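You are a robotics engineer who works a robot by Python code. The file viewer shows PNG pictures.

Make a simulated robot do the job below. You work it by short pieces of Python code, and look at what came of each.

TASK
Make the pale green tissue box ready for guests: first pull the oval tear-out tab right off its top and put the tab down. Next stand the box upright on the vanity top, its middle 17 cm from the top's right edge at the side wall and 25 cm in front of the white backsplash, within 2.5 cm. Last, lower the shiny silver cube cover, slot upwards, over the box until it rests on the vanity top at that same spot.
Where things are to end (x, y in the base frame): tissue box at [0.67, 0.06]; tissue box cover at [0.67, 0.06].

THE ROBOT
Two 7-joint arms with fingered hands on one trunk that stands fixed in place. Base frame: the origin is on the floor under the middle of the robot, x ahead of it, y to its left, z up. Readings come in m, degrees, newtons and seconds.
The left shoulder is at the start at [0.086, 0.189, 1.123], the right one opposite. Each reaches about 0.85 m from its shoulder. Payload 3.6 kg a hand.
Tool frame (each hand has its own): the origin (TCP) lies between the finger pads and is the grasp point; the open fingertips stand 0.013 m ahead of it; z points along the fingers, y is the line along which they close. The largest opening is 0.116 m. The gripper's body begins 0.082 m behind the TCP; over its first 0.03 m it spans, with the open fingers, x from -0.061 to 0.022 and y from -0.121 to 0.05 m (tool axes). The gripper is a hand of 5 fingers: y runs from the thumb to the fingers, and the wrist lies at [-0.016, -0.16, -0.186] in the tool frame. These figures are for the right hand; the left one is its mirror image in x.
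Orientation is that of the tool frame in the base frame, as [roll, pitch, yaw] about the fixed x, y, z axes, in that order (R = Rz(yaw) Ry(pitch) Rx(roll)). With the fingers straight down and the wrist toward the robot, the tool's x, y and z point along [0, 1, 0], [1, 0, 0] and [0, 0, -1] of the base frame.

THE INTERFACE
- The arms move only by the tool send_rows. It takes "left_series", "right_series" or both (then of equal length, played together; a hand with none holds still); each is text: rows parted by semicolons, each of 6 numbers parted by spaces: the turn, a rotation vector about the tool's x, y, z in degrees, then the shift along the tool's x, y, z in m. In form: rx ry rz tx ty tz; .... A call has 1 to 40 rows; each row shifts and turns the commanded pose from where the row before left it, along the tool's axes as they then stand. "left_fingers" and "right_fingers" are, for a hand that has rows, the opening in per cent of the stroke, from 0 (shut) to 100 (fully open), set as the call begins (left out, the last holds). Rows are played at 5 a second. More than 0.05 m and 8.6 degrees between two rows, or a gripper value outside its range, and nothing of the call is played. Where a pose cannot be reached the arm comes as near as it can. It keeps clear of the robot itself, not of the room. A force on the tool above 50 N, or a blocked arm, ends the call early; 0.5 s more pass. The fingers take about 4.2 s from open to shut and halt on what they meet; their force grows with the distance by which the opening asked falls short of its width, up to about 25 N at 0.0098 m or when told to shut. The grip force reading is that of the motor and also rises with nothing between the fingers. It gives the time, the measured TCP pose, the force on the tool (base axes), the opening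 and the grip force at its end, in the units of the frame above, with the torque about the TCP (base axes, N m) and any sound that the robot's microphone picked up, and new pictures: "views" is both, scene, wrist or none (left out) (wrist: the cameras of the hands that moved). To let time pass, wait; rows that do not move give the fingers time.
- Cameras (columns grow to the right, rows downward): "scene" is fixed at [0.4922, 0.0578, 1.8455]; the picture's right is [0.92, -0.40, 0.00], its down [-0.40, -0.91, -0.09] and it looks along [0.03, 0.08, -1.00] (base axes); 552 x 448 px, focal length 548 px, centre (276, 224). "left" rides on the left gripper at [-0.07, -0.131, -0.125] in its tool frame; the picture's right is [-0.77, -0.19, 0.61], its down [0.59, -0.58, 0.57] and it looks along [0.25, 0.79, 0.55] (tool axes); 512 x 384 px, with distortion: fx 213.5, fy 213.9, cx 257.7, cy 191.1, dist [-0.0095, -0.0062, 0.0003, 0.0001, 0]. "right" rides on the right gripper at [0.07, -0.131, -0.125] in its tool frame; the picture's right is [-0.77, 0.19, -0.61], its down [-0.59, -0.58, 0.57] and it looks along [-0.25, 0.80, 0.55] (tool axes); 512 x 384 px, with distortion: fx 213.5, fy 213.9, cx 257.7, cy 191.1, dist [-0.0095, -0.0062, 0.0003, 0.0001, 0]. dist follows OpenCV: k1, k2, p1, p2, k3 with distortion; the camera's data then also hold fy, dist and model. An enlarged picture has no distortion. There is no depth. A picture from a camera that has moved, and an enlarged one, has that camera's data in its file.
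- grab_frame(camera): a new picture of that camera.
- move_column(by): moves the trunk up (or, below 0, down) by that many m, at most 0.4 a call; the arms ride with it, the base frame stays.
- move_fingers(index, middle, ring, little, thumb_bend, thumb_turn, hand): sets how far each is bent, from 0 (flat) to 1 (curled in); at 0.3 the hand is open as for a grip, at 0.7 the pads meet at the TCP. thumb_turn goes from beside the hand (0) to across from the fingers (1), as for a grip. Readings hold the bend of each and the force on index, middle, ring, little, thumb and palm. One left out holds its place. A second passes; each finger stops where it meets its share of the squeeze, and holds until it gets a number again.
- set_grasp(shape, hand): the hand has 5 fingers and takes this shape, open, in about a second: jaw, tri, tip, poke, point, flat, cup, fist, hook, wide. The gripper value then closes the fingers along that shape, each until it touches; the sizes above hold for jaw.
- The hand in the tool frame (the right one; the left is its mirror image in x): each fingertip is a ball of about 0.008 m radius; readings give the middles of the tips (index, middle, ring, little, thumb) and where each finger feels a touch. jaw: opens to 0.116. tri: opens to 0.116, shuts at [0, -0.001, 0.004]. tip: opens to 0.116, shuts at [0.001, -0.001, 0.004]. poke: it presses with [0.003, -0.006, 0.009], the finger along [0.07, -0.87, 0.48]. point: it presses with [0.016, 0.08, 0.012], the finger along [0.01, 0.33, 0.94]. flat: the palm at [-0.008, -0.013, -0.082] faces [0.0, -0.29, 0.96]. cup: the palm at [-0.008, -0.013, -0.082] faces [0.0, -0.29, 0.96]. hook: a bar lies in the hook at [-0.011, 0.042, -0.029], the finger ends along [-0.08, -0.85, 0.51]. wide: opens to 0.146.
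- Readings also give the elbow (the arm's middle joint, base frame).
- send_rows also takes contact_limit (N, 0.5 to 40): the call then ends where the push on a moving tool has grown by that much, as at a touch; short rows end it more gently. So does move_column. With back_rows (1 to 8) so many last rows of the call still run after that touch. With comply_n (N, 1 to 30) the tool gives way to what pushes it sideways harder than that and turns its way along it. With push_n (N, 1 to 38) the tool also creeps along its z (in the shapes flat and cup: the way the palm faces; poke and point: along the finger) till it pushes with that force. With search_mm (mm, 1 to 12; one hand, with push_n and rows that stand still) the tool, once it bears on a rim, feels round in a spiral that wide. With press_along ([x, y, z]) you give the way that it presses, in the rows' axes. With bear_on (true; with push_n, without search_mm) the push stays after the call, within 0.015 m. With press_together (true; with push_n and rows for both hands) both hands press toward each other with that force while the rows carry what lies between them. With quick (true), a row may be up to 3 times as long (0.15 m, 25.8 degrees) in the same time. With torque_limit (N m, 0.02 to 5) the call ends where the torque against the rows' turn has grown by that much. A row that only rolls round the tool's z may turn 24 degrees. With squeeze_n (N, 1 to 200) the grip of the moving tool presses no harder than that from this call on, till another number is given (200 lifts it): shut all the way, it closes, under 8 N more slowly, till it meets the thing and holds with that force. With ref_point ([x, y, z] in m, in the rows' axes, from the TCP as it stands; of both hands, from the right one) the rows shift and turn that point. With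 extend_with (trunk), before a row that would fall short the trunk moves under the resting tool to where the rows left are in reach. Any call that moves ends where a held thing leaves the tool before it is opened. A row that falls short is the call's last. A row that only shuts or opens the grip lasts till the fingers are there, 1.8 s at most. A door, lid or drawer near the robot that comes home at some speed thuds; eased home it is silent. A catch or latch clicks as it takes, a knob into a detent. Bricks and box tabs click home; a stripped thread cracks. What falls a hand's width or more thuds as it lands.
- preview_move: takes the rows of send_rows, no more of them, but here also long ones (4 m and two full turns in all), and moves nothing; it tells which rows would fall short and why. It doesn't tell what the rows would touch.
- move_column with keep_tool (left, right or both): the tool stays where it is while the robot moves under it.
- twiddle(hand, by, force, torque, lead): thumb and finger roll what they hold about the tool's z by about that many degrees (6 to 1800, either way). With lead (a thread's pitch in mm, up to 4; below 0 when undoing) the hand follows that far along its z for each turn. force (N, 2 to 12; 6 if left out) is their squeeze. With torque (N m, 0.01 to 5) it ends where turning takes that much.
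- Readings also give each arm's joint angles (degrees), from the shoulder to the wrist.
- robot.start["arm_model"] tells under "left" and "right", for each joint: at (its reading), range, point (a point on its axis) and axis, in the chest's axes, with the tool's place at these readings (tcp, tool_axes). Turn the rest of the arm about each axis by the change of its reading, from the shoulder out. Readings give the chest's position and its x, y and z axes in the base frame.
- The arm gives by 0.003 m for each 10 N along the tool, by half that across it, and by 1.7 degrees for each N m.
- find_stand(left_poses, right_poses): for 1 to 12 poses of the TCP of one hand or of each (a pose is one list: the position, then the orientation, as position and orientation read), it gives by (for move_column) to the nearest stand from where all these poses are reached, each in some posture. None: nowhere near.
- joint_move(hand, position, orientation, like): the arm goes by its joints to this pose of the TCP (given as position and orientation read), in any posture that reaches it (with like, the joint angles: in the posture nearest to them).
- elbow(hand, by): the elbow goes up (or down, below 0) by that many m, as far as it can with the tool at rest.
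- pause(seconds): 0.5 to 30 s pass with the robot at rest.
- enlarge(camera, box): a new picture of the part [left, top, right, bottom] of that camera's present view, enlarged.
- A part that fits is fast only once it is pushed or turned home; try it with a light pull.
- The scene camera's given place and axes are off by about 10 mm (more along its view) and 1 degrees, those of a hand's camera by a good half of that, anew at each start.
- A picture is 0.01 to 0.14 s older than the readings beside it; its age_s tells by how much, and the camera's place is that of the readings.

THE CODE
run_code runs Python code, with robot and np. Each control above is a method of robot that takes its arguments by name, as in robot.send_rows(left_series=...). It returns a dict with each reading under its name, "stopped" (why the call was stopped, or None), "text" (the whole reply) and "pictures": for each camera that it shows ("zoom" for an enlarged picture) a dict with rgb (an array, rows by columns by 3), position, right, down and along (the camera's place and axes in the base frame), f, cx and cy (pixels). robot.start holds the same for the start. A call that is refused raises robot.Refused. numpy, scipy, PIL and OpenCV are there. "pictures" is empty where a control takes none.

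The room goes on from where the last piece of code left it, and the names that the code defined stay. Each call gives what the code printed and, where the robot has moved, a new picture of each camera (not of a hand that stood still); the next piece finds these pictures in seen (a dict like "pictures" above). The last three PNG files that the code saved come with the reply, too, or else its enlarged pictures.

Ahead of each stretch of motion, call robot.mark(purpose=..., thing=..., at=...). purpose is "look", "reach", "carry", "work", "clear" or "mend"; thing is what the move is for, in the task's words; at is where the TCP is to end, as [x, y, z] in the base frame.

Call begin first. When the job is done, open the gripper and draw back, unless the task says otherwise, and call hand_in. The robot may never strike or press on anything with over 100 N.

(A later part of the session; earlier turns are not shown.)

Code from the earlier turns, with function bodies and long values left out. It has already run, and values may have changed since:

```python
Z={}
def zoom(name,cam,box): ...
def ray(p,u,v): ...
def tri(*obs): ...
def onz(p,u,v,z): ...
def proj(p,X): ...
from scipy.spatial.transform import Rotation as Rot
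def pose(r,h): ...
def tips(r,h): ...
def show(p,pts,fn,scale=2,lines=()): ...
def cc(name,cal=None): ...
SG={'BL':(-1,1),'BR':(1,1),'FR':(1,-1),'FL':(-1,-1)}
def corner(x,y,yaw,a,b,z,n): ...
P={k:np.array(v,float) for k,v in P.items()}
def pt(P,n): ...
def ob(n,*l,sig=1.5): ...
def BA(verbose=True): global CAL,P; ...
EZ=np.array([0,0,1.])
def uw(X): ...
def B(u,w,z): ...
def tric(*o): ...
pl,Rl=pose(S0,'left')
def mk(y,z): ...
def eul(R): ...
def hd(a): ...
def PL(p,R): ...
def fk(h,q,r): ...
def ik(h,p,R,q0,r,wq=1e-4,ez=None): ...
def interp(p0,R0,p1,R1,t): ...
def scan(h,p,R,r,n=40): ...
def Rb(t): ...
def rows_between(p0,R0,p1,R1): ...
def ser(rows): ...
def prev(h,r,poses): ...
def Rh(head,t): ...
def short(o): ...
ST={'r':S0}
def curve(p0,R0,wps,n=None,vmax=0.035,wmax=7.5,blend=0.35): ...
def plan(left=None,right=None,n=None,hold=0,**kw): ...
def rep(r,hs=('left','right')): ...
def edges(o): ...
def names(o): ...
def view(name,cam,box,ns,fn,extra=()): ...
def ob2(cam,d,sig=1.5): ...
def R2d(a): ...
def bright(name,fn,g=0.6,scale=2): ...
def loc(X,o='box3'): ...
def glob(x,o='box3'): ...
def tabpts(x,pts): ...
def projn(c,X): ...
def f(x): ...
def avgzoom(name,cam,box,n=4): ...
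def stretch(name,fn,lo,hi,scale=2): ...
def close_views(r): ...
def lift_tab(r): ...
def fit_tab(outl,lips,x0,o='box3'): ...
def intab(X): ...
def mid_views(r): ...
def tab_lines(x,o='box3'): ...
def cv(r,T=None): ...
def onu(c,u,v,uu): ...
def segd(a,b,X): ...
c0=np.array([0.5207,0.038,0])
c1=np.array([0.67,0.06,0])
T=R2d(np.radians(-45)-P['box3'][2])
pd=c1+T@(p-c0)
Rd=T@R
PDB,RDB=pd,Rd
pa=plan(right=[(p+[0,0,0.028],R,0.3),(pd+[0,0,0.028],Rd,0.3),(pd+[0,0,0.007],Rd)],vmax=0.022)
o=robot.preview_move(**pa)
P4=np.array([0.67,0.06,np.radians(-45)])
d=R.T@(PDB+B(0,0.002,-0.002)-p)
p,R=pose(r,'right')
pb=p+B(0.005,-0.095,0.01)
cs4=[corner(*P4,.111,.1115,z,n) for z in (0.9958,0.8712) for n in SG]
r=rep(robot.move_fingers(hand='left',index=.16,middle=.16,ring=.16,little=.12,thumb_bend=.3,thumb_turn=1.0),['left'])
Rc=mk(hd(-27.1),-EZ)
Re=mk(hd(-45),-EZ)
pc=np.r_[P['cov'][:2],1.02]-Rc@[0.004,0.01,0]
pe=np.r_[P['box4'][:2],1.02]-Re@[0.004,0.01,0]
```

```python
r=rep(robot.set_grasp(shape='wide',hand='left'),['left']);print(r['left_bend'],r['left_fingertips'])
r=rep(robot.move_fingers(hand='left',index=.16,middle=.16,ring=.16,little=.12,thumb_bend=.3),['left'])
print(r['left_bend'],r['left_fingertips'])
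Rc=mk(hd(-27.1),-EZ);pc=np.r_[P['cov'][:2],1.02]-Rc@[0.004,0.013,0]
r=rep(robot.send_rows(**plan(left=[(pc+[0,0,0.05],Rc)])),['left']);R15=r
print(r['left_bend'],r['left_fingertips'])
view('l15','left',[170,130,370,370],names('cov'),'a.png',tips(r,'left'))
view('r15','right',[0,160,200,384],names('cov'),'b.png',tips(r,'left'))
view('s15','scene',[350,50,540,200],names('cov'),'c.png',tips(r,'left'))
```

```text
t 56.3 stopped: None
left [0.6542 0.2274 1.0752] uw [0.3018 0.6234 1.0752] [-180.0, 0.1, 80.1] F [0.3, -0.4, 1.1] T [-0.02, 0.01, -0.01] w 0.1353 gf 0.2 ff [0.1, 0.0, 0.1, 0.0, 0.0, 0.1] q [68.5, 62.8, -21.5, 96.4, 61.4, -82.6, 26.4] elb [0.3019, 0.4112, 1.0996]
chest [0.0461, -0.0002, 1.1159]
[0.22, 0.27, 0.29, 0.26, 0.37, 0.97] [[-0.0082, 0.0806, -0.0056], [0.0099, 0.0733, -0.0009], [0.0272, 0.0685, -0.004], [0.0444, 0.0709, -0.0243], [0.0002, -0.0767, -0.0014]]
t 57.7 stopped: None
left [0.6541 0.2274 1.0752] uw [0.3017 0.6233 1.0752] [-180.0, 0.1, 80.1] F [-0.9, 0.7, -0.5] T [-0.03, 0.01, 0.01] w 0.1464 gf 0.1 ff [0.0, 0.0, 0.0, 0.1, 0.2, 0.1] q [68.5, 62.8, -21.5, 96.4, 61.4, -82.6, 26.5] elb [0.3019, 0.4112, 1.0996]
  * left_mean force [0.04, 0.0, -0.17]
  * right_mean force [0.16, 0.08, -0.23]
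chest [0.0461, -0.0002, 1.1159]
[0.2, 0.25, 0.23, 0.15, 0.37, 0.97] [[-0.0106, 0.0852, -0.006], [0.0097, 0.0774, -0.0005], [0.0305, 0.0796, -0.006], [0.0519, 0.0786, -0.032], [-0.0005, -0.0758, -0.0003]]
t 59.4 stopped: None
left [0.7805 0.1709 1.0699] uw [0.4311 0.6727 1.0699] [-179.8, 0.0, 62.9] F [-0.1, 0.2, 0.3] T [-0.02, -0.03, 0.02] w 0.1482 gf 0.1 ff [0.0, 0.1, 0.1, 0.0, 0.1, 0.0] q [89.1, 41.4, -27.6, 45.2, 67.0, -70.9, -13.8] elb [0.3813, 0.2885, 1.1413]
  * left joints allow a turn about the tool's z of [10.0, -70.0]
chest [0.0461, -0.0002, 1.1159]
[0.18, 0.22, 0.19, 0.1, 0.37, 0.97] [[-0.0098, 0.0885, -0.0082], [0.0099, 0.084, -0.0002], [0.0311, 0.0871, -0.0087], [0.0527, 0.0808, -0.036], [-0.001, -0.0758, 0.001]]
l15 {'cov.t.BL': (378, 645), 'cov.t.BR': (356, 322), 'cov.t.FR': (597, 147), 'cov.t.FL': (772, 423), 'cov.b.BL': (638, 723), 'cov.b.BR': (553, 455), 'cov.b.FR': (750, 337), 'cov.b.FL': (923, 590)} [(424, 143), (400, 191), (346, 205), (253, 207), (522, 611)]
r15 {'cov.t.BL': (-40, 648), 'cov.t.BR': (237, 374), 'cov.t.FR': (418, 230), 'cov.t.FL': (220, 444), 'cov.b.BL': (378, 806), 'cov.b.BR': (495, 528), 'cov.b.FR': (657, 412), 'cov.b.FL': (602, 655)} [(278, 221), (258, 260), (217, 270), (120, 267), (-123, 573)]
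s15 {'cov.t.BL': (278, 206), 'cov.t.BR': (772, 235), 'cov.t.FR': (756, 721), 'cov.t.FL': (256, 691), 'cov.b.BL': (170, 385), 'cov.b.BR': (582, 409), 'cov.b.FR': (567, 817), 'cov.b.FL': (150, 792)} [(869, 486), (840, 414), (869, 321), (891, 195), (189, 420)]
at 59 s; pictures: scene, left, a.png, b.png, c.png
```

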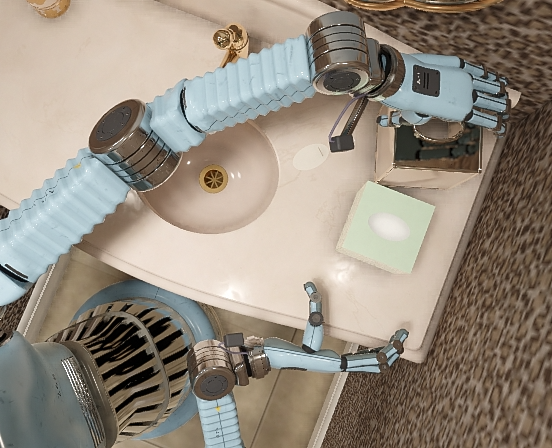

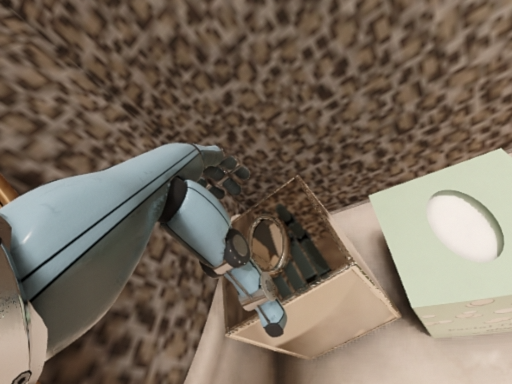

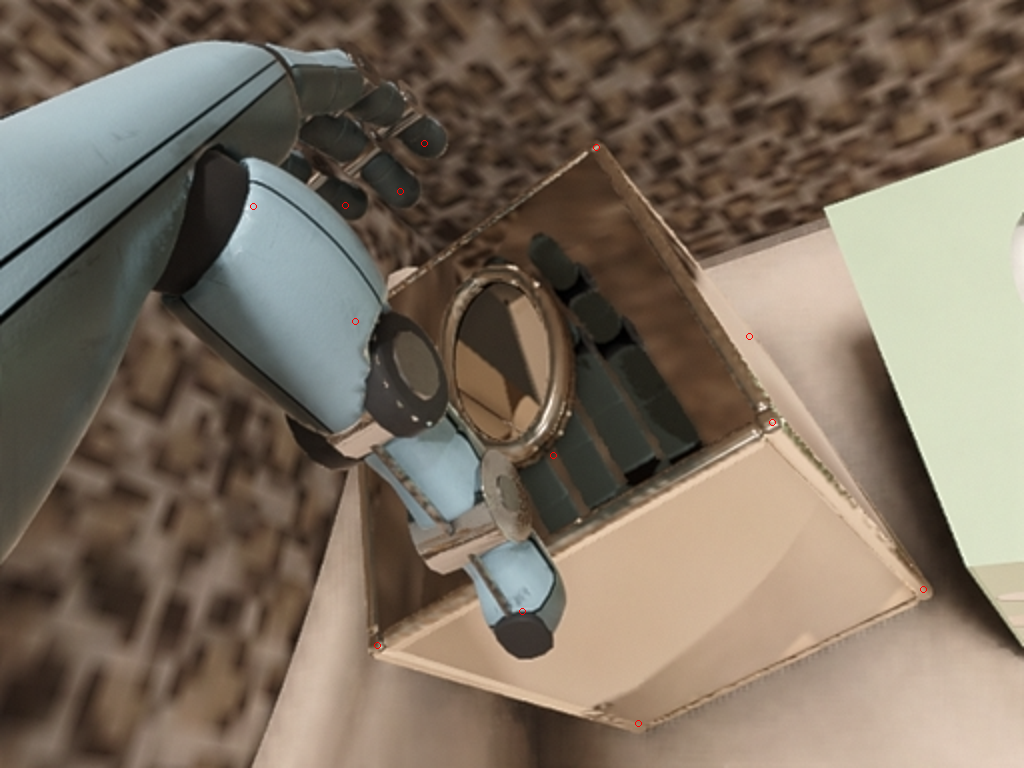

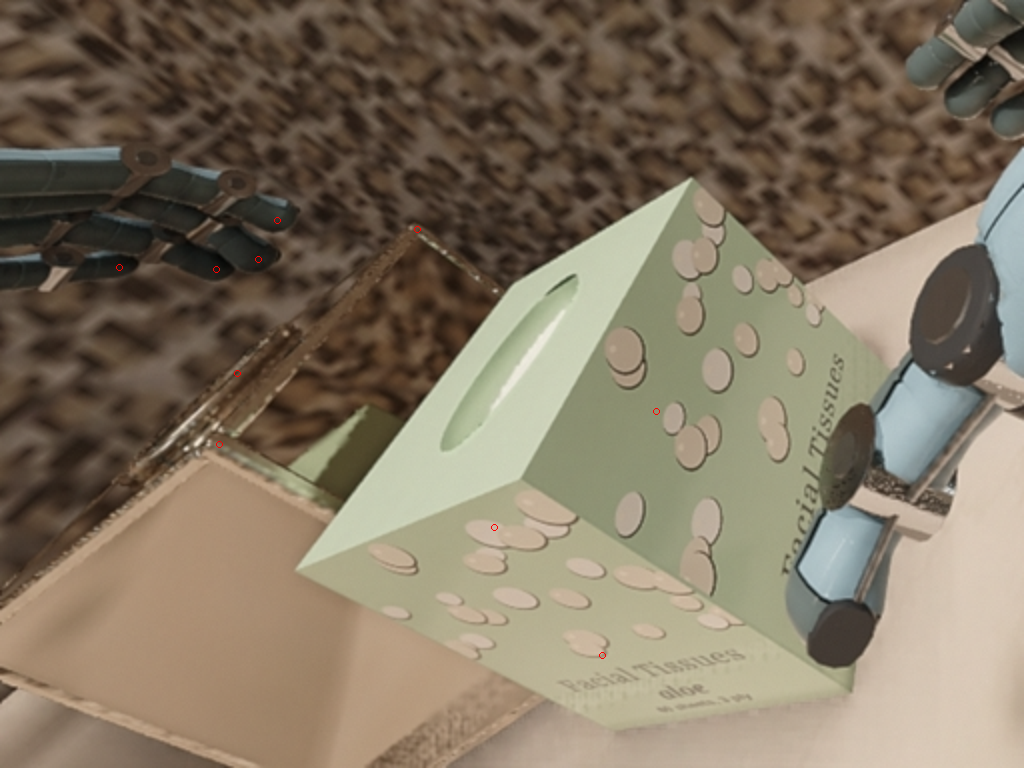

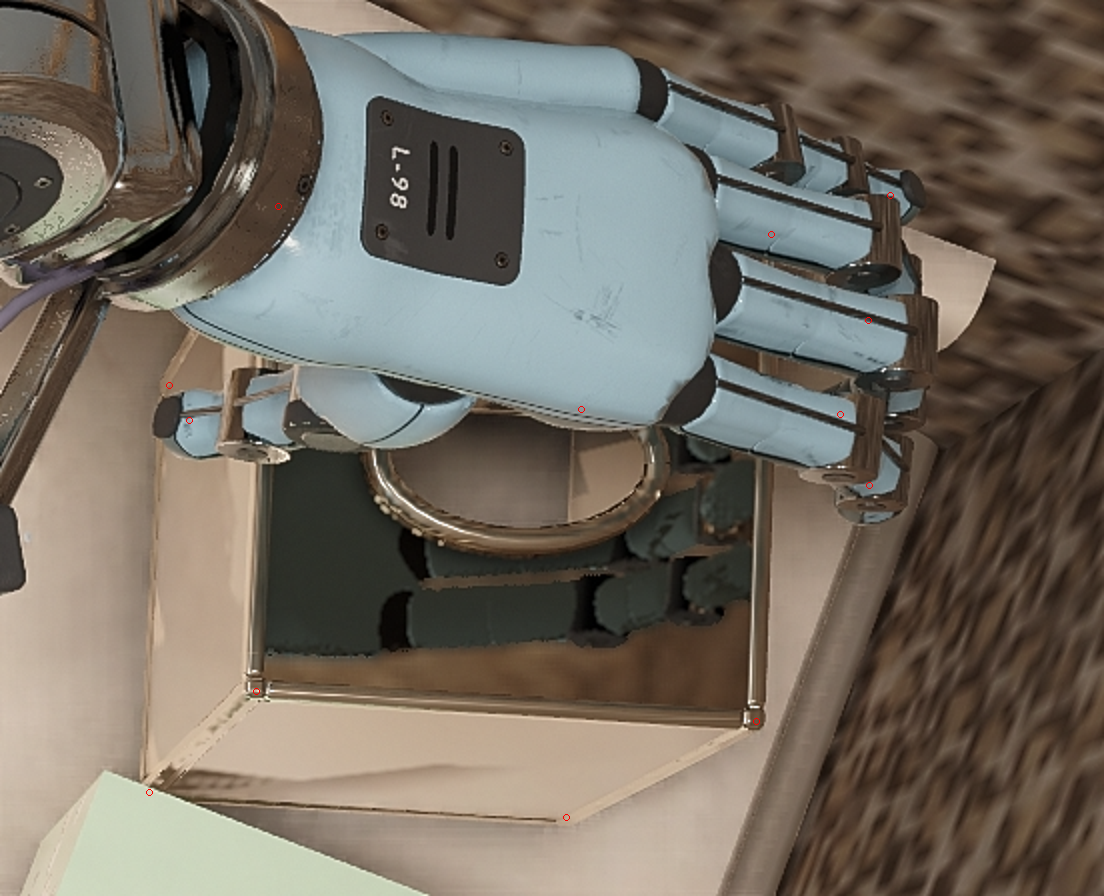

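```python
p,R=pose(R15,'left')
X,e=tric(('s15',248/2,453/2),('l15',508/2,495/2));print('thumb IP',R.T@(X-p),e)
ob2('l15',{'cov.t.BL':(376,648),'cov.t.FR':(597,148),'cov.t.FL':(768,423),'cov.b.BL':(637,725),'cov.b.FL':(922,590)},sig=2)
ob2('l15',{'box4.t.BR':(825,208),'box4.t.BL':(968,567)})
BA(False);print(P['box4'],P['cov'],P['cs'],P['zt'])
r=rep(robot.send_rows(**plan(left=[(pc+[0,0,0.034],Rc)],n=4),squeeze_n=25),['left'])
print(r['left_bend'],r['left_fingertips'])
def covloc(X,o='cov'):return R2d(-P[o][2])@(X-np.r_[P[o][:2],P['zt'][0]+P['cs'][2]])
print([covloc(t) for t in tips(r,'left')])
```

```text
thumb IP [-0.0141 -0.0641 -0.0178] [0.0003 0.0003]
[ 0.6725  0.0604 -0.7841] [ 0.7947  0.1674 -0.4722] [0.1279 0.1281 0.1626] [0.8719]
t 60.7 stopped: None
left [0.7812 0.1697 1.0558] uw [0.4324 0.6724 1.0558] [-179.9, -0.1, 62.9] F [-0.5, -0.6, -0.4] T [0.0, 0.0, -0.01] w 0.149 gf 0.1 ff [0.1, 0.0, 0.0, 0.1, 0.0, 0.0] q [87.0, 41.3, -27.5, 46.8, 66.6, -69.5, -13.2] elb [0.3822, 0.2945, 1.1283]
  * left joints allow a turn about the tool's z of [10.0, -70.0]
chest [0.0462, -0.0003, 1.1159]
[0.16, 0.16, 0.16, 0.12, 0.36, 0.97] [[-0.0111, 0.0921, -0.0096], [0.0108, 0.0973, -0.0034], [0.0308, 0.0935, -0.0106], [0.0528, 0.0797, -0.036], [-0.0012, -0.0712, 0.0026]]
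[array([ 0.0791, -0.0153,  0.0308]), array([0.0843, 0.0066, 0.0246]), array([0.0805, 0.0266, 0.0318]), array([0.0668, 0.0486, 0.0573]), array([-0.0842, -0.0053,  0.0189])]
at 61 s; pictures: scene, left
```

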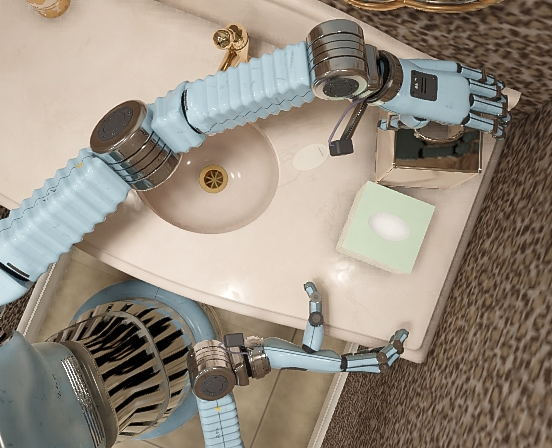

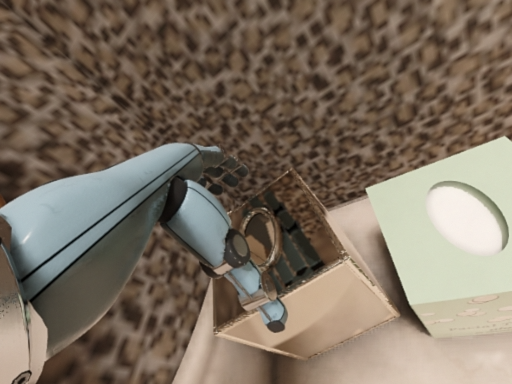

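```python
p,R=pose(R15,'left')
for n,a,b in (('DIP',(868,506),(236,183)),('PIP',(840,476),(146,159)),('tip',(872,492),(281,213))):
    X,e=tric(('s15',a[0]/2,a[1]/2),('r15',b[0]/2,b[1]/2));print(n,R.T@(X-p),e)
Rcv=R2d(P['cov'][2]);a=np.radians(2.5)
Rg=mk(Rcv@np.array([np.cos(a),0,-np.sin(a)]),-EZ)
ctop=np.r_[P['cov'][:2],P['zt'][0]+P['cs'][2]]
pg=ctop+Rcv@np.array([-0.0663,0,0])-Rg@np.array([0.004,-0.0535,-0.0145]);print(pg)
r=rep(robot.send_rows(**plan(left=[(pg,Rg)],vmax=0.006),contact_limit=3),['left']);R16=r
print(r['left_bend'],r['left_fingertips']);print([covloc(t) for t in tips(r,'left')])
view('l16','left',[170,130,370,370],names('cov'),'a.png',tips(r,'left'))
view('r16','right',[30,190,150,320],names('cov'),'b.png',tips(r,'left'))
view('s16','scene',[350,50,540,200],names('cov'),'c.png',tips(r,'left'))
```

```text
DIP [-0.0213  0.08   -0.0309] [0. 0.]
PIP [-0.0219  0.0627 -0.0579] [0.0003 0.0003]
tip [-0.0123  0.0896 -0.0093] [0.0007 0.0007]
[0.7809 0.17   1.0176]
t 63.1 stopped: stopped in row 9 (left hand): the force on the tool changed by as much as was asked; the commanded pose now lies on the row's line, as far along as the tool got
left [0.7812 0.1707 1.0221] uw [0.4317 0.6731 1.0221] [-178.2, 0.1, 62.9] F [-1.0, 1.0, -0.4] T [-0.01, 0.04, 0.01] w 0.1496 gf 0.5 ff [0.0, 0.0, 0.1, 0.1, 0.6, 0.0] q [84.4, 40.4, -27.8, 47.0, 66.0, -68.6, -13.6] elb [0.3815, 0.2929, 1.1139]
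  * left_touch [None, None, None, None, [-0.0037, -0.0529, -0.0129]]
  * left joints allow a turn about the tool's z of [10.0, -70.0]
  * stopped in row 9 (left hand) the force on the tool changed by as much as was asked; the commanded pose now lies on the row's line, as far along as the tool got
chest [0.0461, -0.0003, 1.1159]
[0.16, 0.16, 0.16, 0.12, 0.37, 0.97] [[-0.0111, 0.0921, -0.0096], [0.0108, 0.0973, -0.0034], [0.0308, 0.0935, -0.0106], [0.0528, 0.0797, -0.036], [-0.0011, -0.072, 0.0021]]
[array([ 0.0789, -0.0144, -0.0056]), array([ 0.0839,  0.0075, -0.012 ]), array([ 0.0803,  0.0275, -0.0048]), array([0.0673, 0.0496, 0.021 ]), array([-0.0855, -0.0043, -0.0122])]
l16 {'cov.t.BL': (249, 617), 'cov.t.BR': (267, 267), 'cov.t.FR': (526, 64), 'cov.t.FL': (694, 344), 'cov.b.BL': (578, 699), 'cov.b.BR': (501, 418), 'cov.b.FR': (708, 287), 'cov.b.FL': (885, 549)} [(422, 136), (389, 171), (341, 195), (251, 211), (519, 599)]
r16 {'cov.t.BL': (-171, 977), 'cov.t.BR': (322, 488), 'cov.t.FR': (644, 232), 'cov.t.FL': (291, 614), 'cov.b.BL': (573, 1258), 'cov.b.BR': (781, 762), 'cov.b.FR': (1069, 555), 'cov.b.FL': (972, 989)} [(564, 314), (540, 359), (463, 390), (296, 409), (25, 942)]
s16 {'cov.t.BL': (278, 206), 'cov.t.BR': (772, 234), 'cov.t.FR': (756, 721), 'cov.t.FL': (256, 691), 'cov.b.BL': (169, 385), 'cov.b.BR': (582, 409), 'cov.b.FR': (567, 817), 'cov.b.FL': (150, 792)} [(812, 539), (825, 464), (824, 381), (813, 263), (174, 471)]
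at 63 s; pictures: scene, left, a.png, b.png, c.png
```

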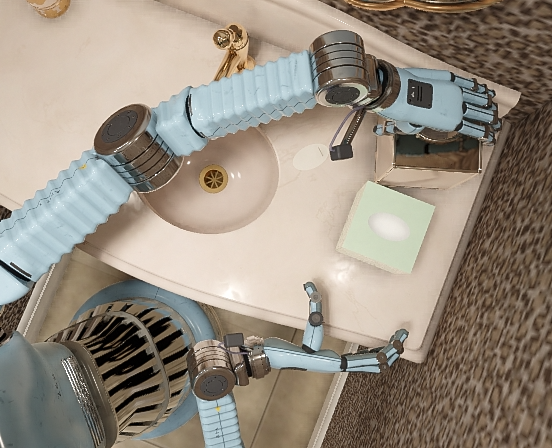

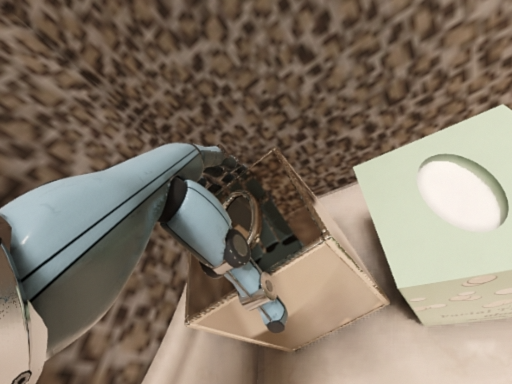

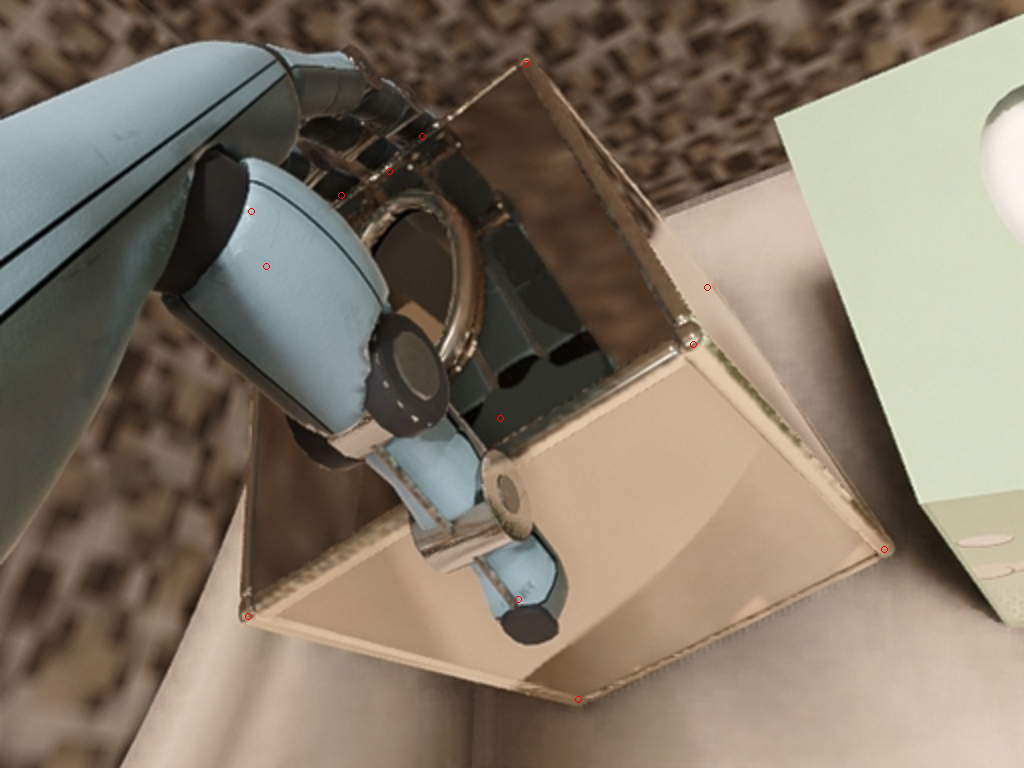

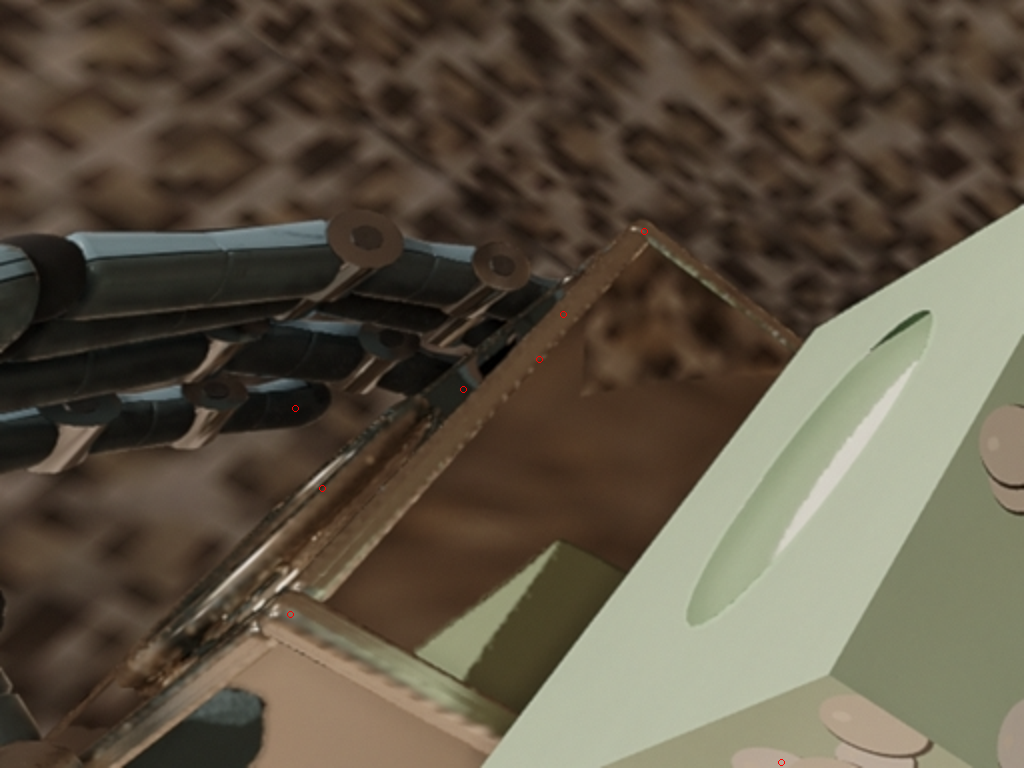

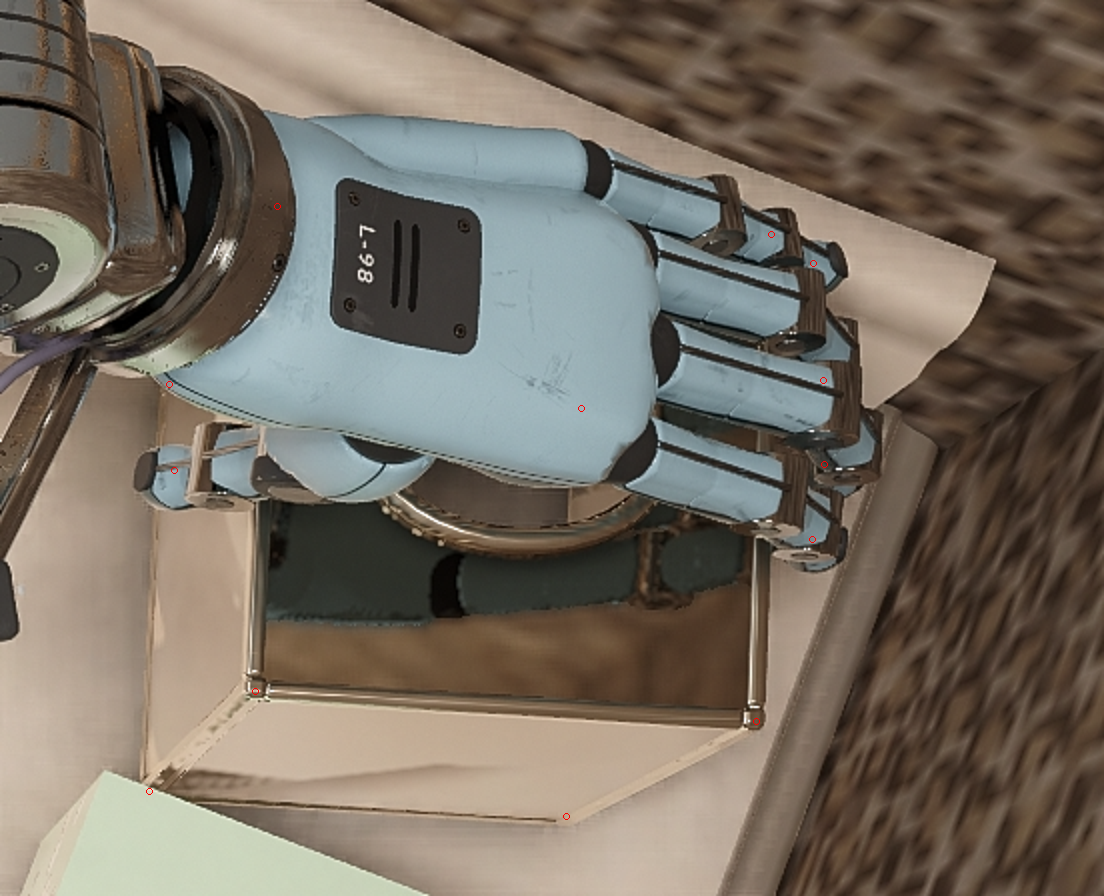

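```python
p,R=pose(ST['r'],'left');piv=np.array([0,-0.053,-0.013])
Rg2=R@Rot.from_euler('x',1.7,degrees=True).as_matrix();pg2=p+R@piv-Rg2@piv+[0,0,-0.0005];print(Rg2[2,1],R[2,1])
r=rep(robot.send_rows(**plan(left=[(pg2,Rg2)],n=2)),['left'])
r=rep(robot.move_fingers(hand='left',index=.34,middle=.34,ring=.34,thumb_bend=.45),['left'])
print(r['left_bend'],r['left_fingertips']);print([covloc(t) for t in tips(r,'left')])
def cov_views(r,o='cov'):
    view('l16','left',[170,130,400,375],names(o),'a.png',tips(r,'left'))
    view('r16','right',[0,190,170,384],names(o),'b.png',tips(r,'left'))
    view('s16','scene',[350,50,540,200],names(o),'c.png',tips(r,'left'))
cov_views(r)
```

```text
-0.0610484465526379 -0.031410711236818906
t 64.0 stopped: None
left [0.7813 0.1692 1.0182] uw [0.4328 0.6721 1.0182] [-176.4, -0.3, 62.9] F [-0.3, 0.7, 0.0] T [0.01, -0.03, 0.02] w 0.1509 gf 0.7 ff [0.1, 0.0, 0.0, 0.0, 0.3, 0.0] q [86.1, 39.4, -28.6, 43.9, 65.7, -69.6, -14.6] elb [0.3855, 0.2834, 1.121]
  * left_touch [None, None, None, None, [-0.0029, -0.0545, -0.0135]]
  * left joints allow a turn about the tool's z of [10.0, -70.0]
chest [0.0461, -0.0003, 1.1159]
t 65.3 stopped: None
left [0.7821 0.1689 1.0252] uw [0.4336 0.6725 1.0252] [-176.4, -0.4, 62.9] F [5.1, 1.4, 9.9] T [0.09, 0.3, -0.02] w 0.1384 gf 19.5 ff [5.8, 7.8, 7.8, 0.0, 17.3, 0.0] q [87.2, 39.1, -28.6, 42.6, 65.8, -69.9, -15.1] elb [0.3857, 0.2829, 1.1236]
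  * left_mean force [2.06, 0.74, 4.45]
  * left_touch [[-0.0112, 0.0731, -0.0181], [0.0092, 0.074, 0.0058], [0.0279, 0.0739, -0.011], None, [-0.0026, -0.0569, -0.0059]]
  * right_mean force [-0.15, 0.01, 0.17]
chest [0.0449, 0.0009, 1.116]
[0.22, 0.24, 0.23, 0.12, 0.38, 0.96] [[-0.0118, 0.0813, -0.0029], [0.0085, 0.0794, 0.0047], [0.0265, 0.0802, -0.0021], [0.0528, 0.0797, -0.036], [-0.0011, -0.0724, 0.0002]]
[array([ 0.0694, -0.0163, -0.0116]), array([ 0.0671,  0.0041, -0.0189]), array([ 0.0683,  0.022 , -0.012 ]), array([0.07  , 0.0481, 0.022 ]), array([-0.0841, -0.0055, -0.0049])]
l16 {'cov.t.BL': (226, 611), 'cov.t.BR': (229, 264), 'cov.t.FR': (482, 65), 'cov.t.FL': (657, 350), 'cov.b.BL': (536, 673), 'cov.b.BR': (456, 402), 'cov.b.FR': (655, 275), 'cov.b.FL': (829, 528)} [(397, 155), (370, 198), (325, 213), (215, 203), (474, 579)]
r16 {'cov.t.BL': (-50, 632), 'cov.t.BR': (270, 316), 'cov.t.FR': (478, 150), 'cov.t.FL': (249, 398), 'cov.b.BL': (432, 814), 'cov.b.BR': (566, 493), 'cov.b.FR': (753, 359), 'cov.b.FL': (689, 640)} [(429, 222), (408, 261), (367, 273), (257, 258), (56, 591)]
s16 {'cov.t.BL': (278, 206), 'cov.t.BR': (772, 234), 'cov.t.FR': (756, 721), 'cov.t.FL': (256, 691), 'cov.b.BL': (169, 385), 'cov.b.BR': (582, 409), 'cov.b.FR': (567, 817), 'cov.b.FL': (150, 792)} [(767, 550), (751, 480), (767, 407), (825, 268), (184, 468)]
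at 65 s; pictures: scene, left, a.png, b.png, c.png
```

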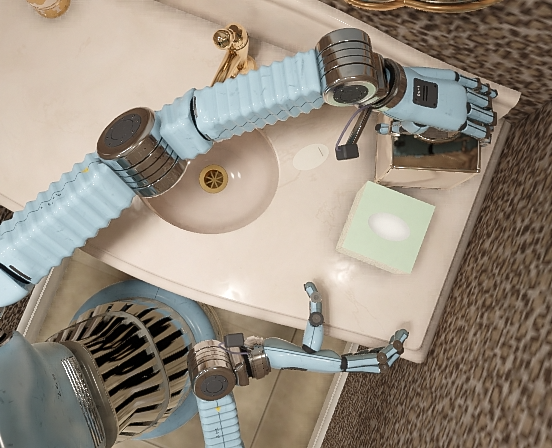

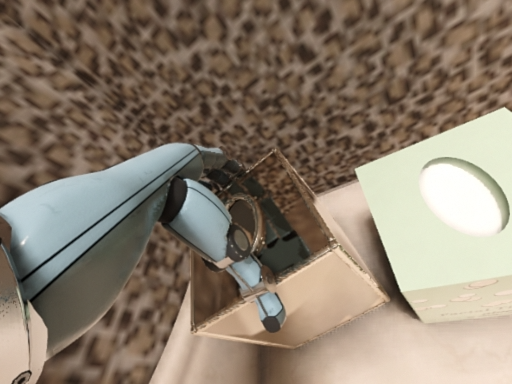

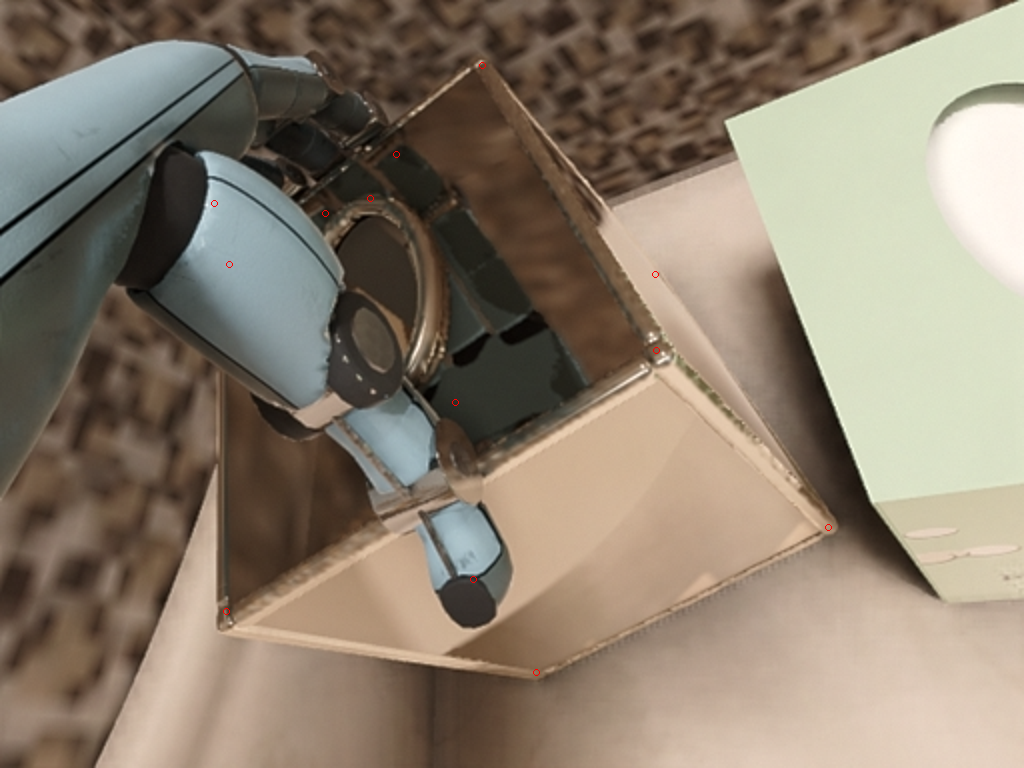

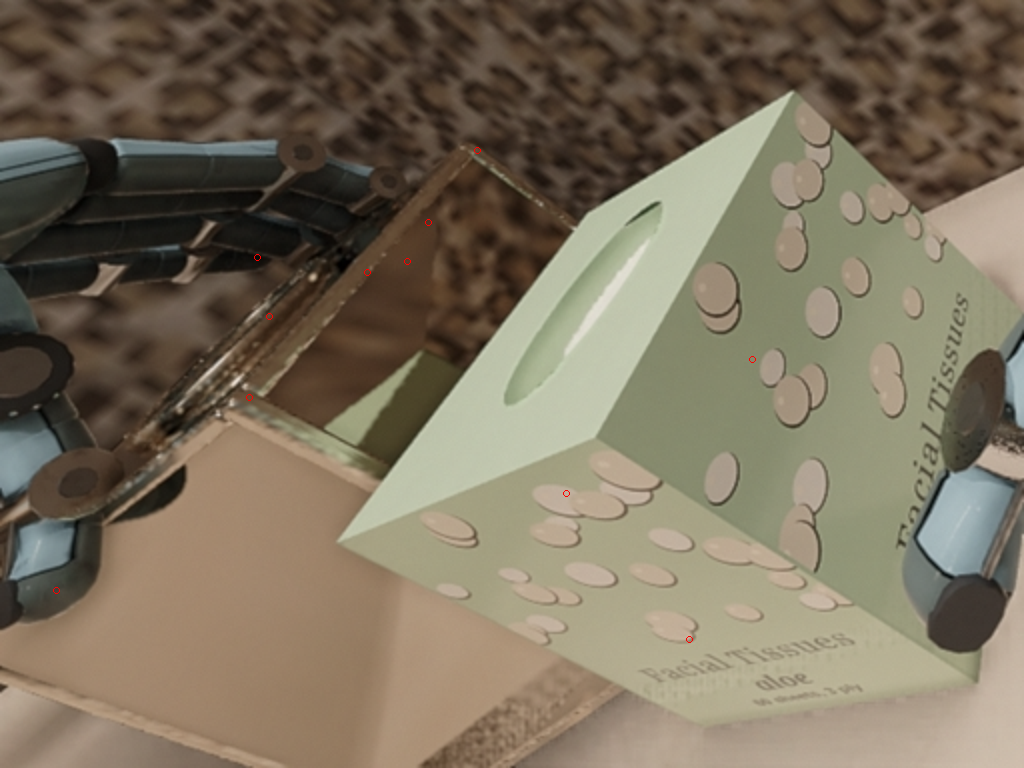

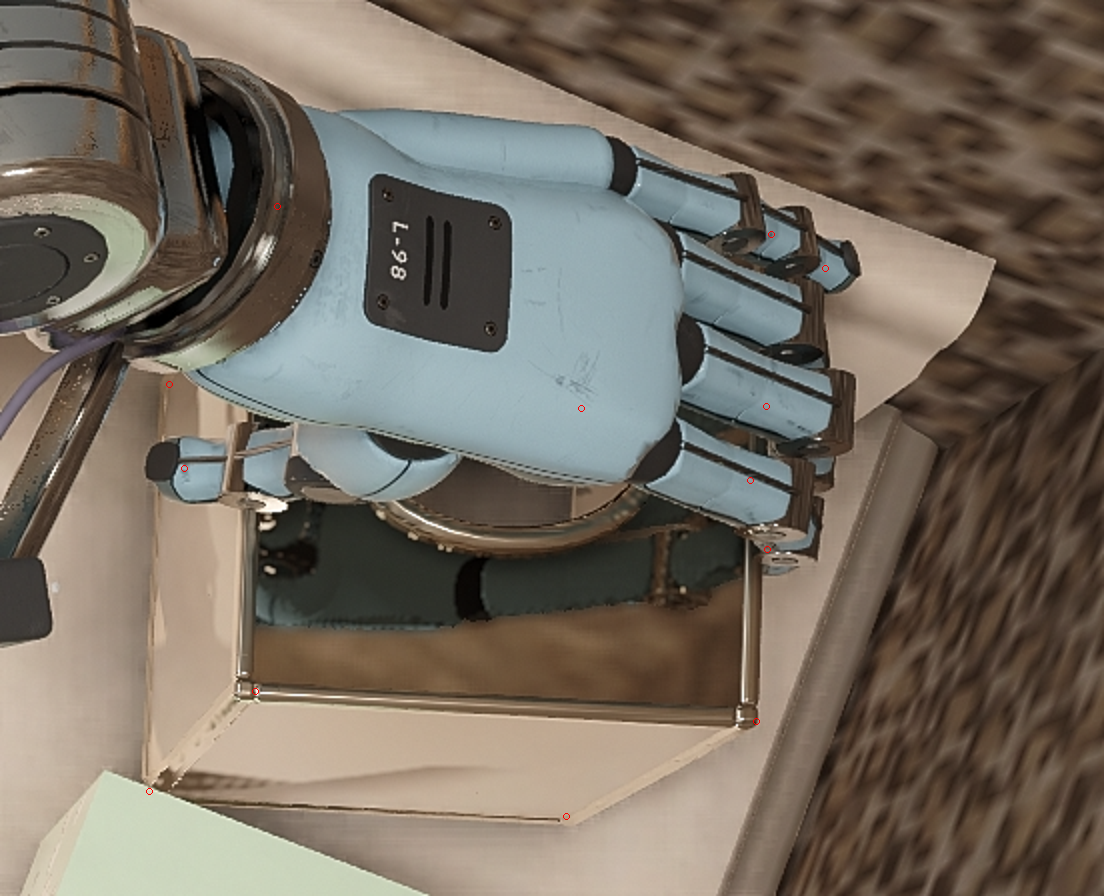

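```python
p,R=pose(ST['r'],'left')
print(Z['l16']['position']-R@np.array([-.07,-.131,-.125]),p)
X,e=tric(('s16',250/2,503/2),('l16',462/2,460/2),('r16',77/2,483/2));print('thumb IP',R.T@(X-p),e)
X,e=tric(('l16',376/2,338/2),('r16',15/2,372/2));print('thumb MCP',R.T@(X-p),e)
X,e=tric(('s16',783/2,561/2),('r16',387/2,182/2));print('DIP',R.T@(X-p),e)
X,e=tric(('s_lh',149/2,761/2),('l_h',649/2,541/2));print('jaw thumb IP',Rl.T@(X-pl),e)
r=rep(robot.pause(seconds=0.5),['left']);print(r['left_bend'],r['left_fingertips'])
```

```text
[0.783  0.1701 1.0257] [0.7821 0.1689 1.0252]
thumb IP [-0.014  -0.0586 -0.0169] [0.0003 0.0006 0.0003]
thumb MCP [-0.0195 -0.0478 -0.0492] [0.0004 0.0004]
DIP [-0.0205  0.0755 -0.0267] [0.0003 0.0003]
jaw thumb IP [-0.0125 -0.0649 -0.0171] [0.0006 0.0006]
t 65.8 stopped: None
left [0.7821 0.1687 1.0255] uw [0.4337 0.6723 1.0255] [-176.4, -0.3, 62.9] F [5.6, 0.5, 9.6] T [0.06, 0.26, 0.06] w 0.1375 gf 21.8 ff [10.0, 6.9, 7.6, 0.1, 19.6, 0.1] q [87.2, 39.1, -28.6, 42.6, 65.8, -69.9, -15.1] elb [0.3857, 0.2829, 1.1236]
  * left_mean force [6.07, 1.38, 10.16]
  * left_touch [[-0.0123, 0.0721, -0.0162], [0.009, 0.074, 0.0064], [0.0286, 0.074, -0.0099], None, [-0.0029, -0.0582, -0.0071]]
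  * right_mean force [-0.2, 0.4, -0.32]
chest [0.0449, 0.0009, 1.116]
[0.23, 0.24, 0.24, 0.12, 0.38, 0.96] [[-0.0108, 0.0803, -0.0018], [0.0097, 0.0792, 0.0067], [0.0268, 0.0788, -0.0017], [0.0528, 0.0797, -0.036], [-0.0011, -0.0724, 0.0002]]
at 66 s; pictures: scene
```

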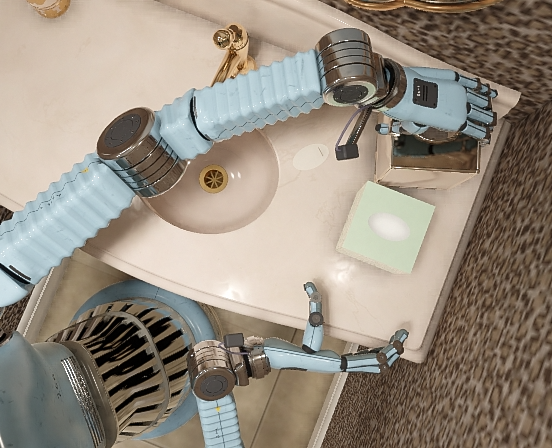

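```python
robot.mark(purpose='mend',thing='tissue box cover',at=[0.78,0.17,1.016])
r=rep(robot.move_fingers(hand='left',index=.15,middle=.17,ring=.15,thumb_bend=.29),['left'])
print(r['left_bend'],r['left_fingertips'])
cov_views(r)
```

```text
t 67.0 stopped: None
left [0.7817 0.1694 1.0196] uw [0.433  0.6725 1.0196] [-176.4, -0.3, 62.9] F [-0.8, 0.4, 0.2] T [-0.02, 0.0, 0.01] w 0.1548 gf 0.0 ff [0.1, 0.0, 0.0, 0.1, 0.1, 0.1] q [86.1, 39.4, -28.6, 43.8, 65.7, -69.6, -14.7] elb [0.3862, 0.2894, 1.1183]
  * left_mean force [1.39, 0.38, 2.88]
  * right_mean force [-0.04, -0.14, -0.01]
chest [0.0451, 0.001, 1.1159]
[0.15, 0.17, 0.15, 0.12, 0.37, 0.97] [[-0.0112, 0.0942, -0.0108], [0.0094, 0.0963, -0.002], [0.0313, 0.094, -0.012], [0.0528, 0.0797, -0.036], [-0.0002, -0.0744, 0.0007]]
l16 {'cov.t.BL': (205, 601), 'cov.t.BR': (216, 254), 'cov.t.FR': (470, 52), 'cov.t.FL': (640, 332), 'cov.b.BL': (526, 667), 'cov.b.BR': (447, 397), 'cov.b.FR': (648, 267), 'cov.b.FL': (820, 520)} [(375, 125), (351, 165), (296, 185), (212, 202), (468, 587)]
r16 {'cov.t.BL': (-47, 632), 'cov.t.BR': (271, 317), 'cov.t.FR': (479, 151), 'cov.t.FL': (251, 398), 'cov.b.BL': (433, 814), 'cov.b.BR': (567, 493), 'cov.b.FR': (754, 359), 'cov.b.FL': (691, 640)} [(441, 204), (428, 239), (373, 254), (270, 267), (70, 613)]
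s16 {'cov.t.BL': (278, 206), 'cov.t.BR': (772, 234), 'cov.t.FR': (756, 721), 'cov.t.FL': (256, 691), 'cov.b.BL': (169, 385), 'cov.b.BR': (582, 409), 'cov.b.FR': (567, 817), 'cov.b.FL': (150, 792)} [(819, 548), (814, 480), (825, 387), (815, 274), (170, 469)]
at 67 s; pictures: scene, left, a.png, b.png, c.png
```

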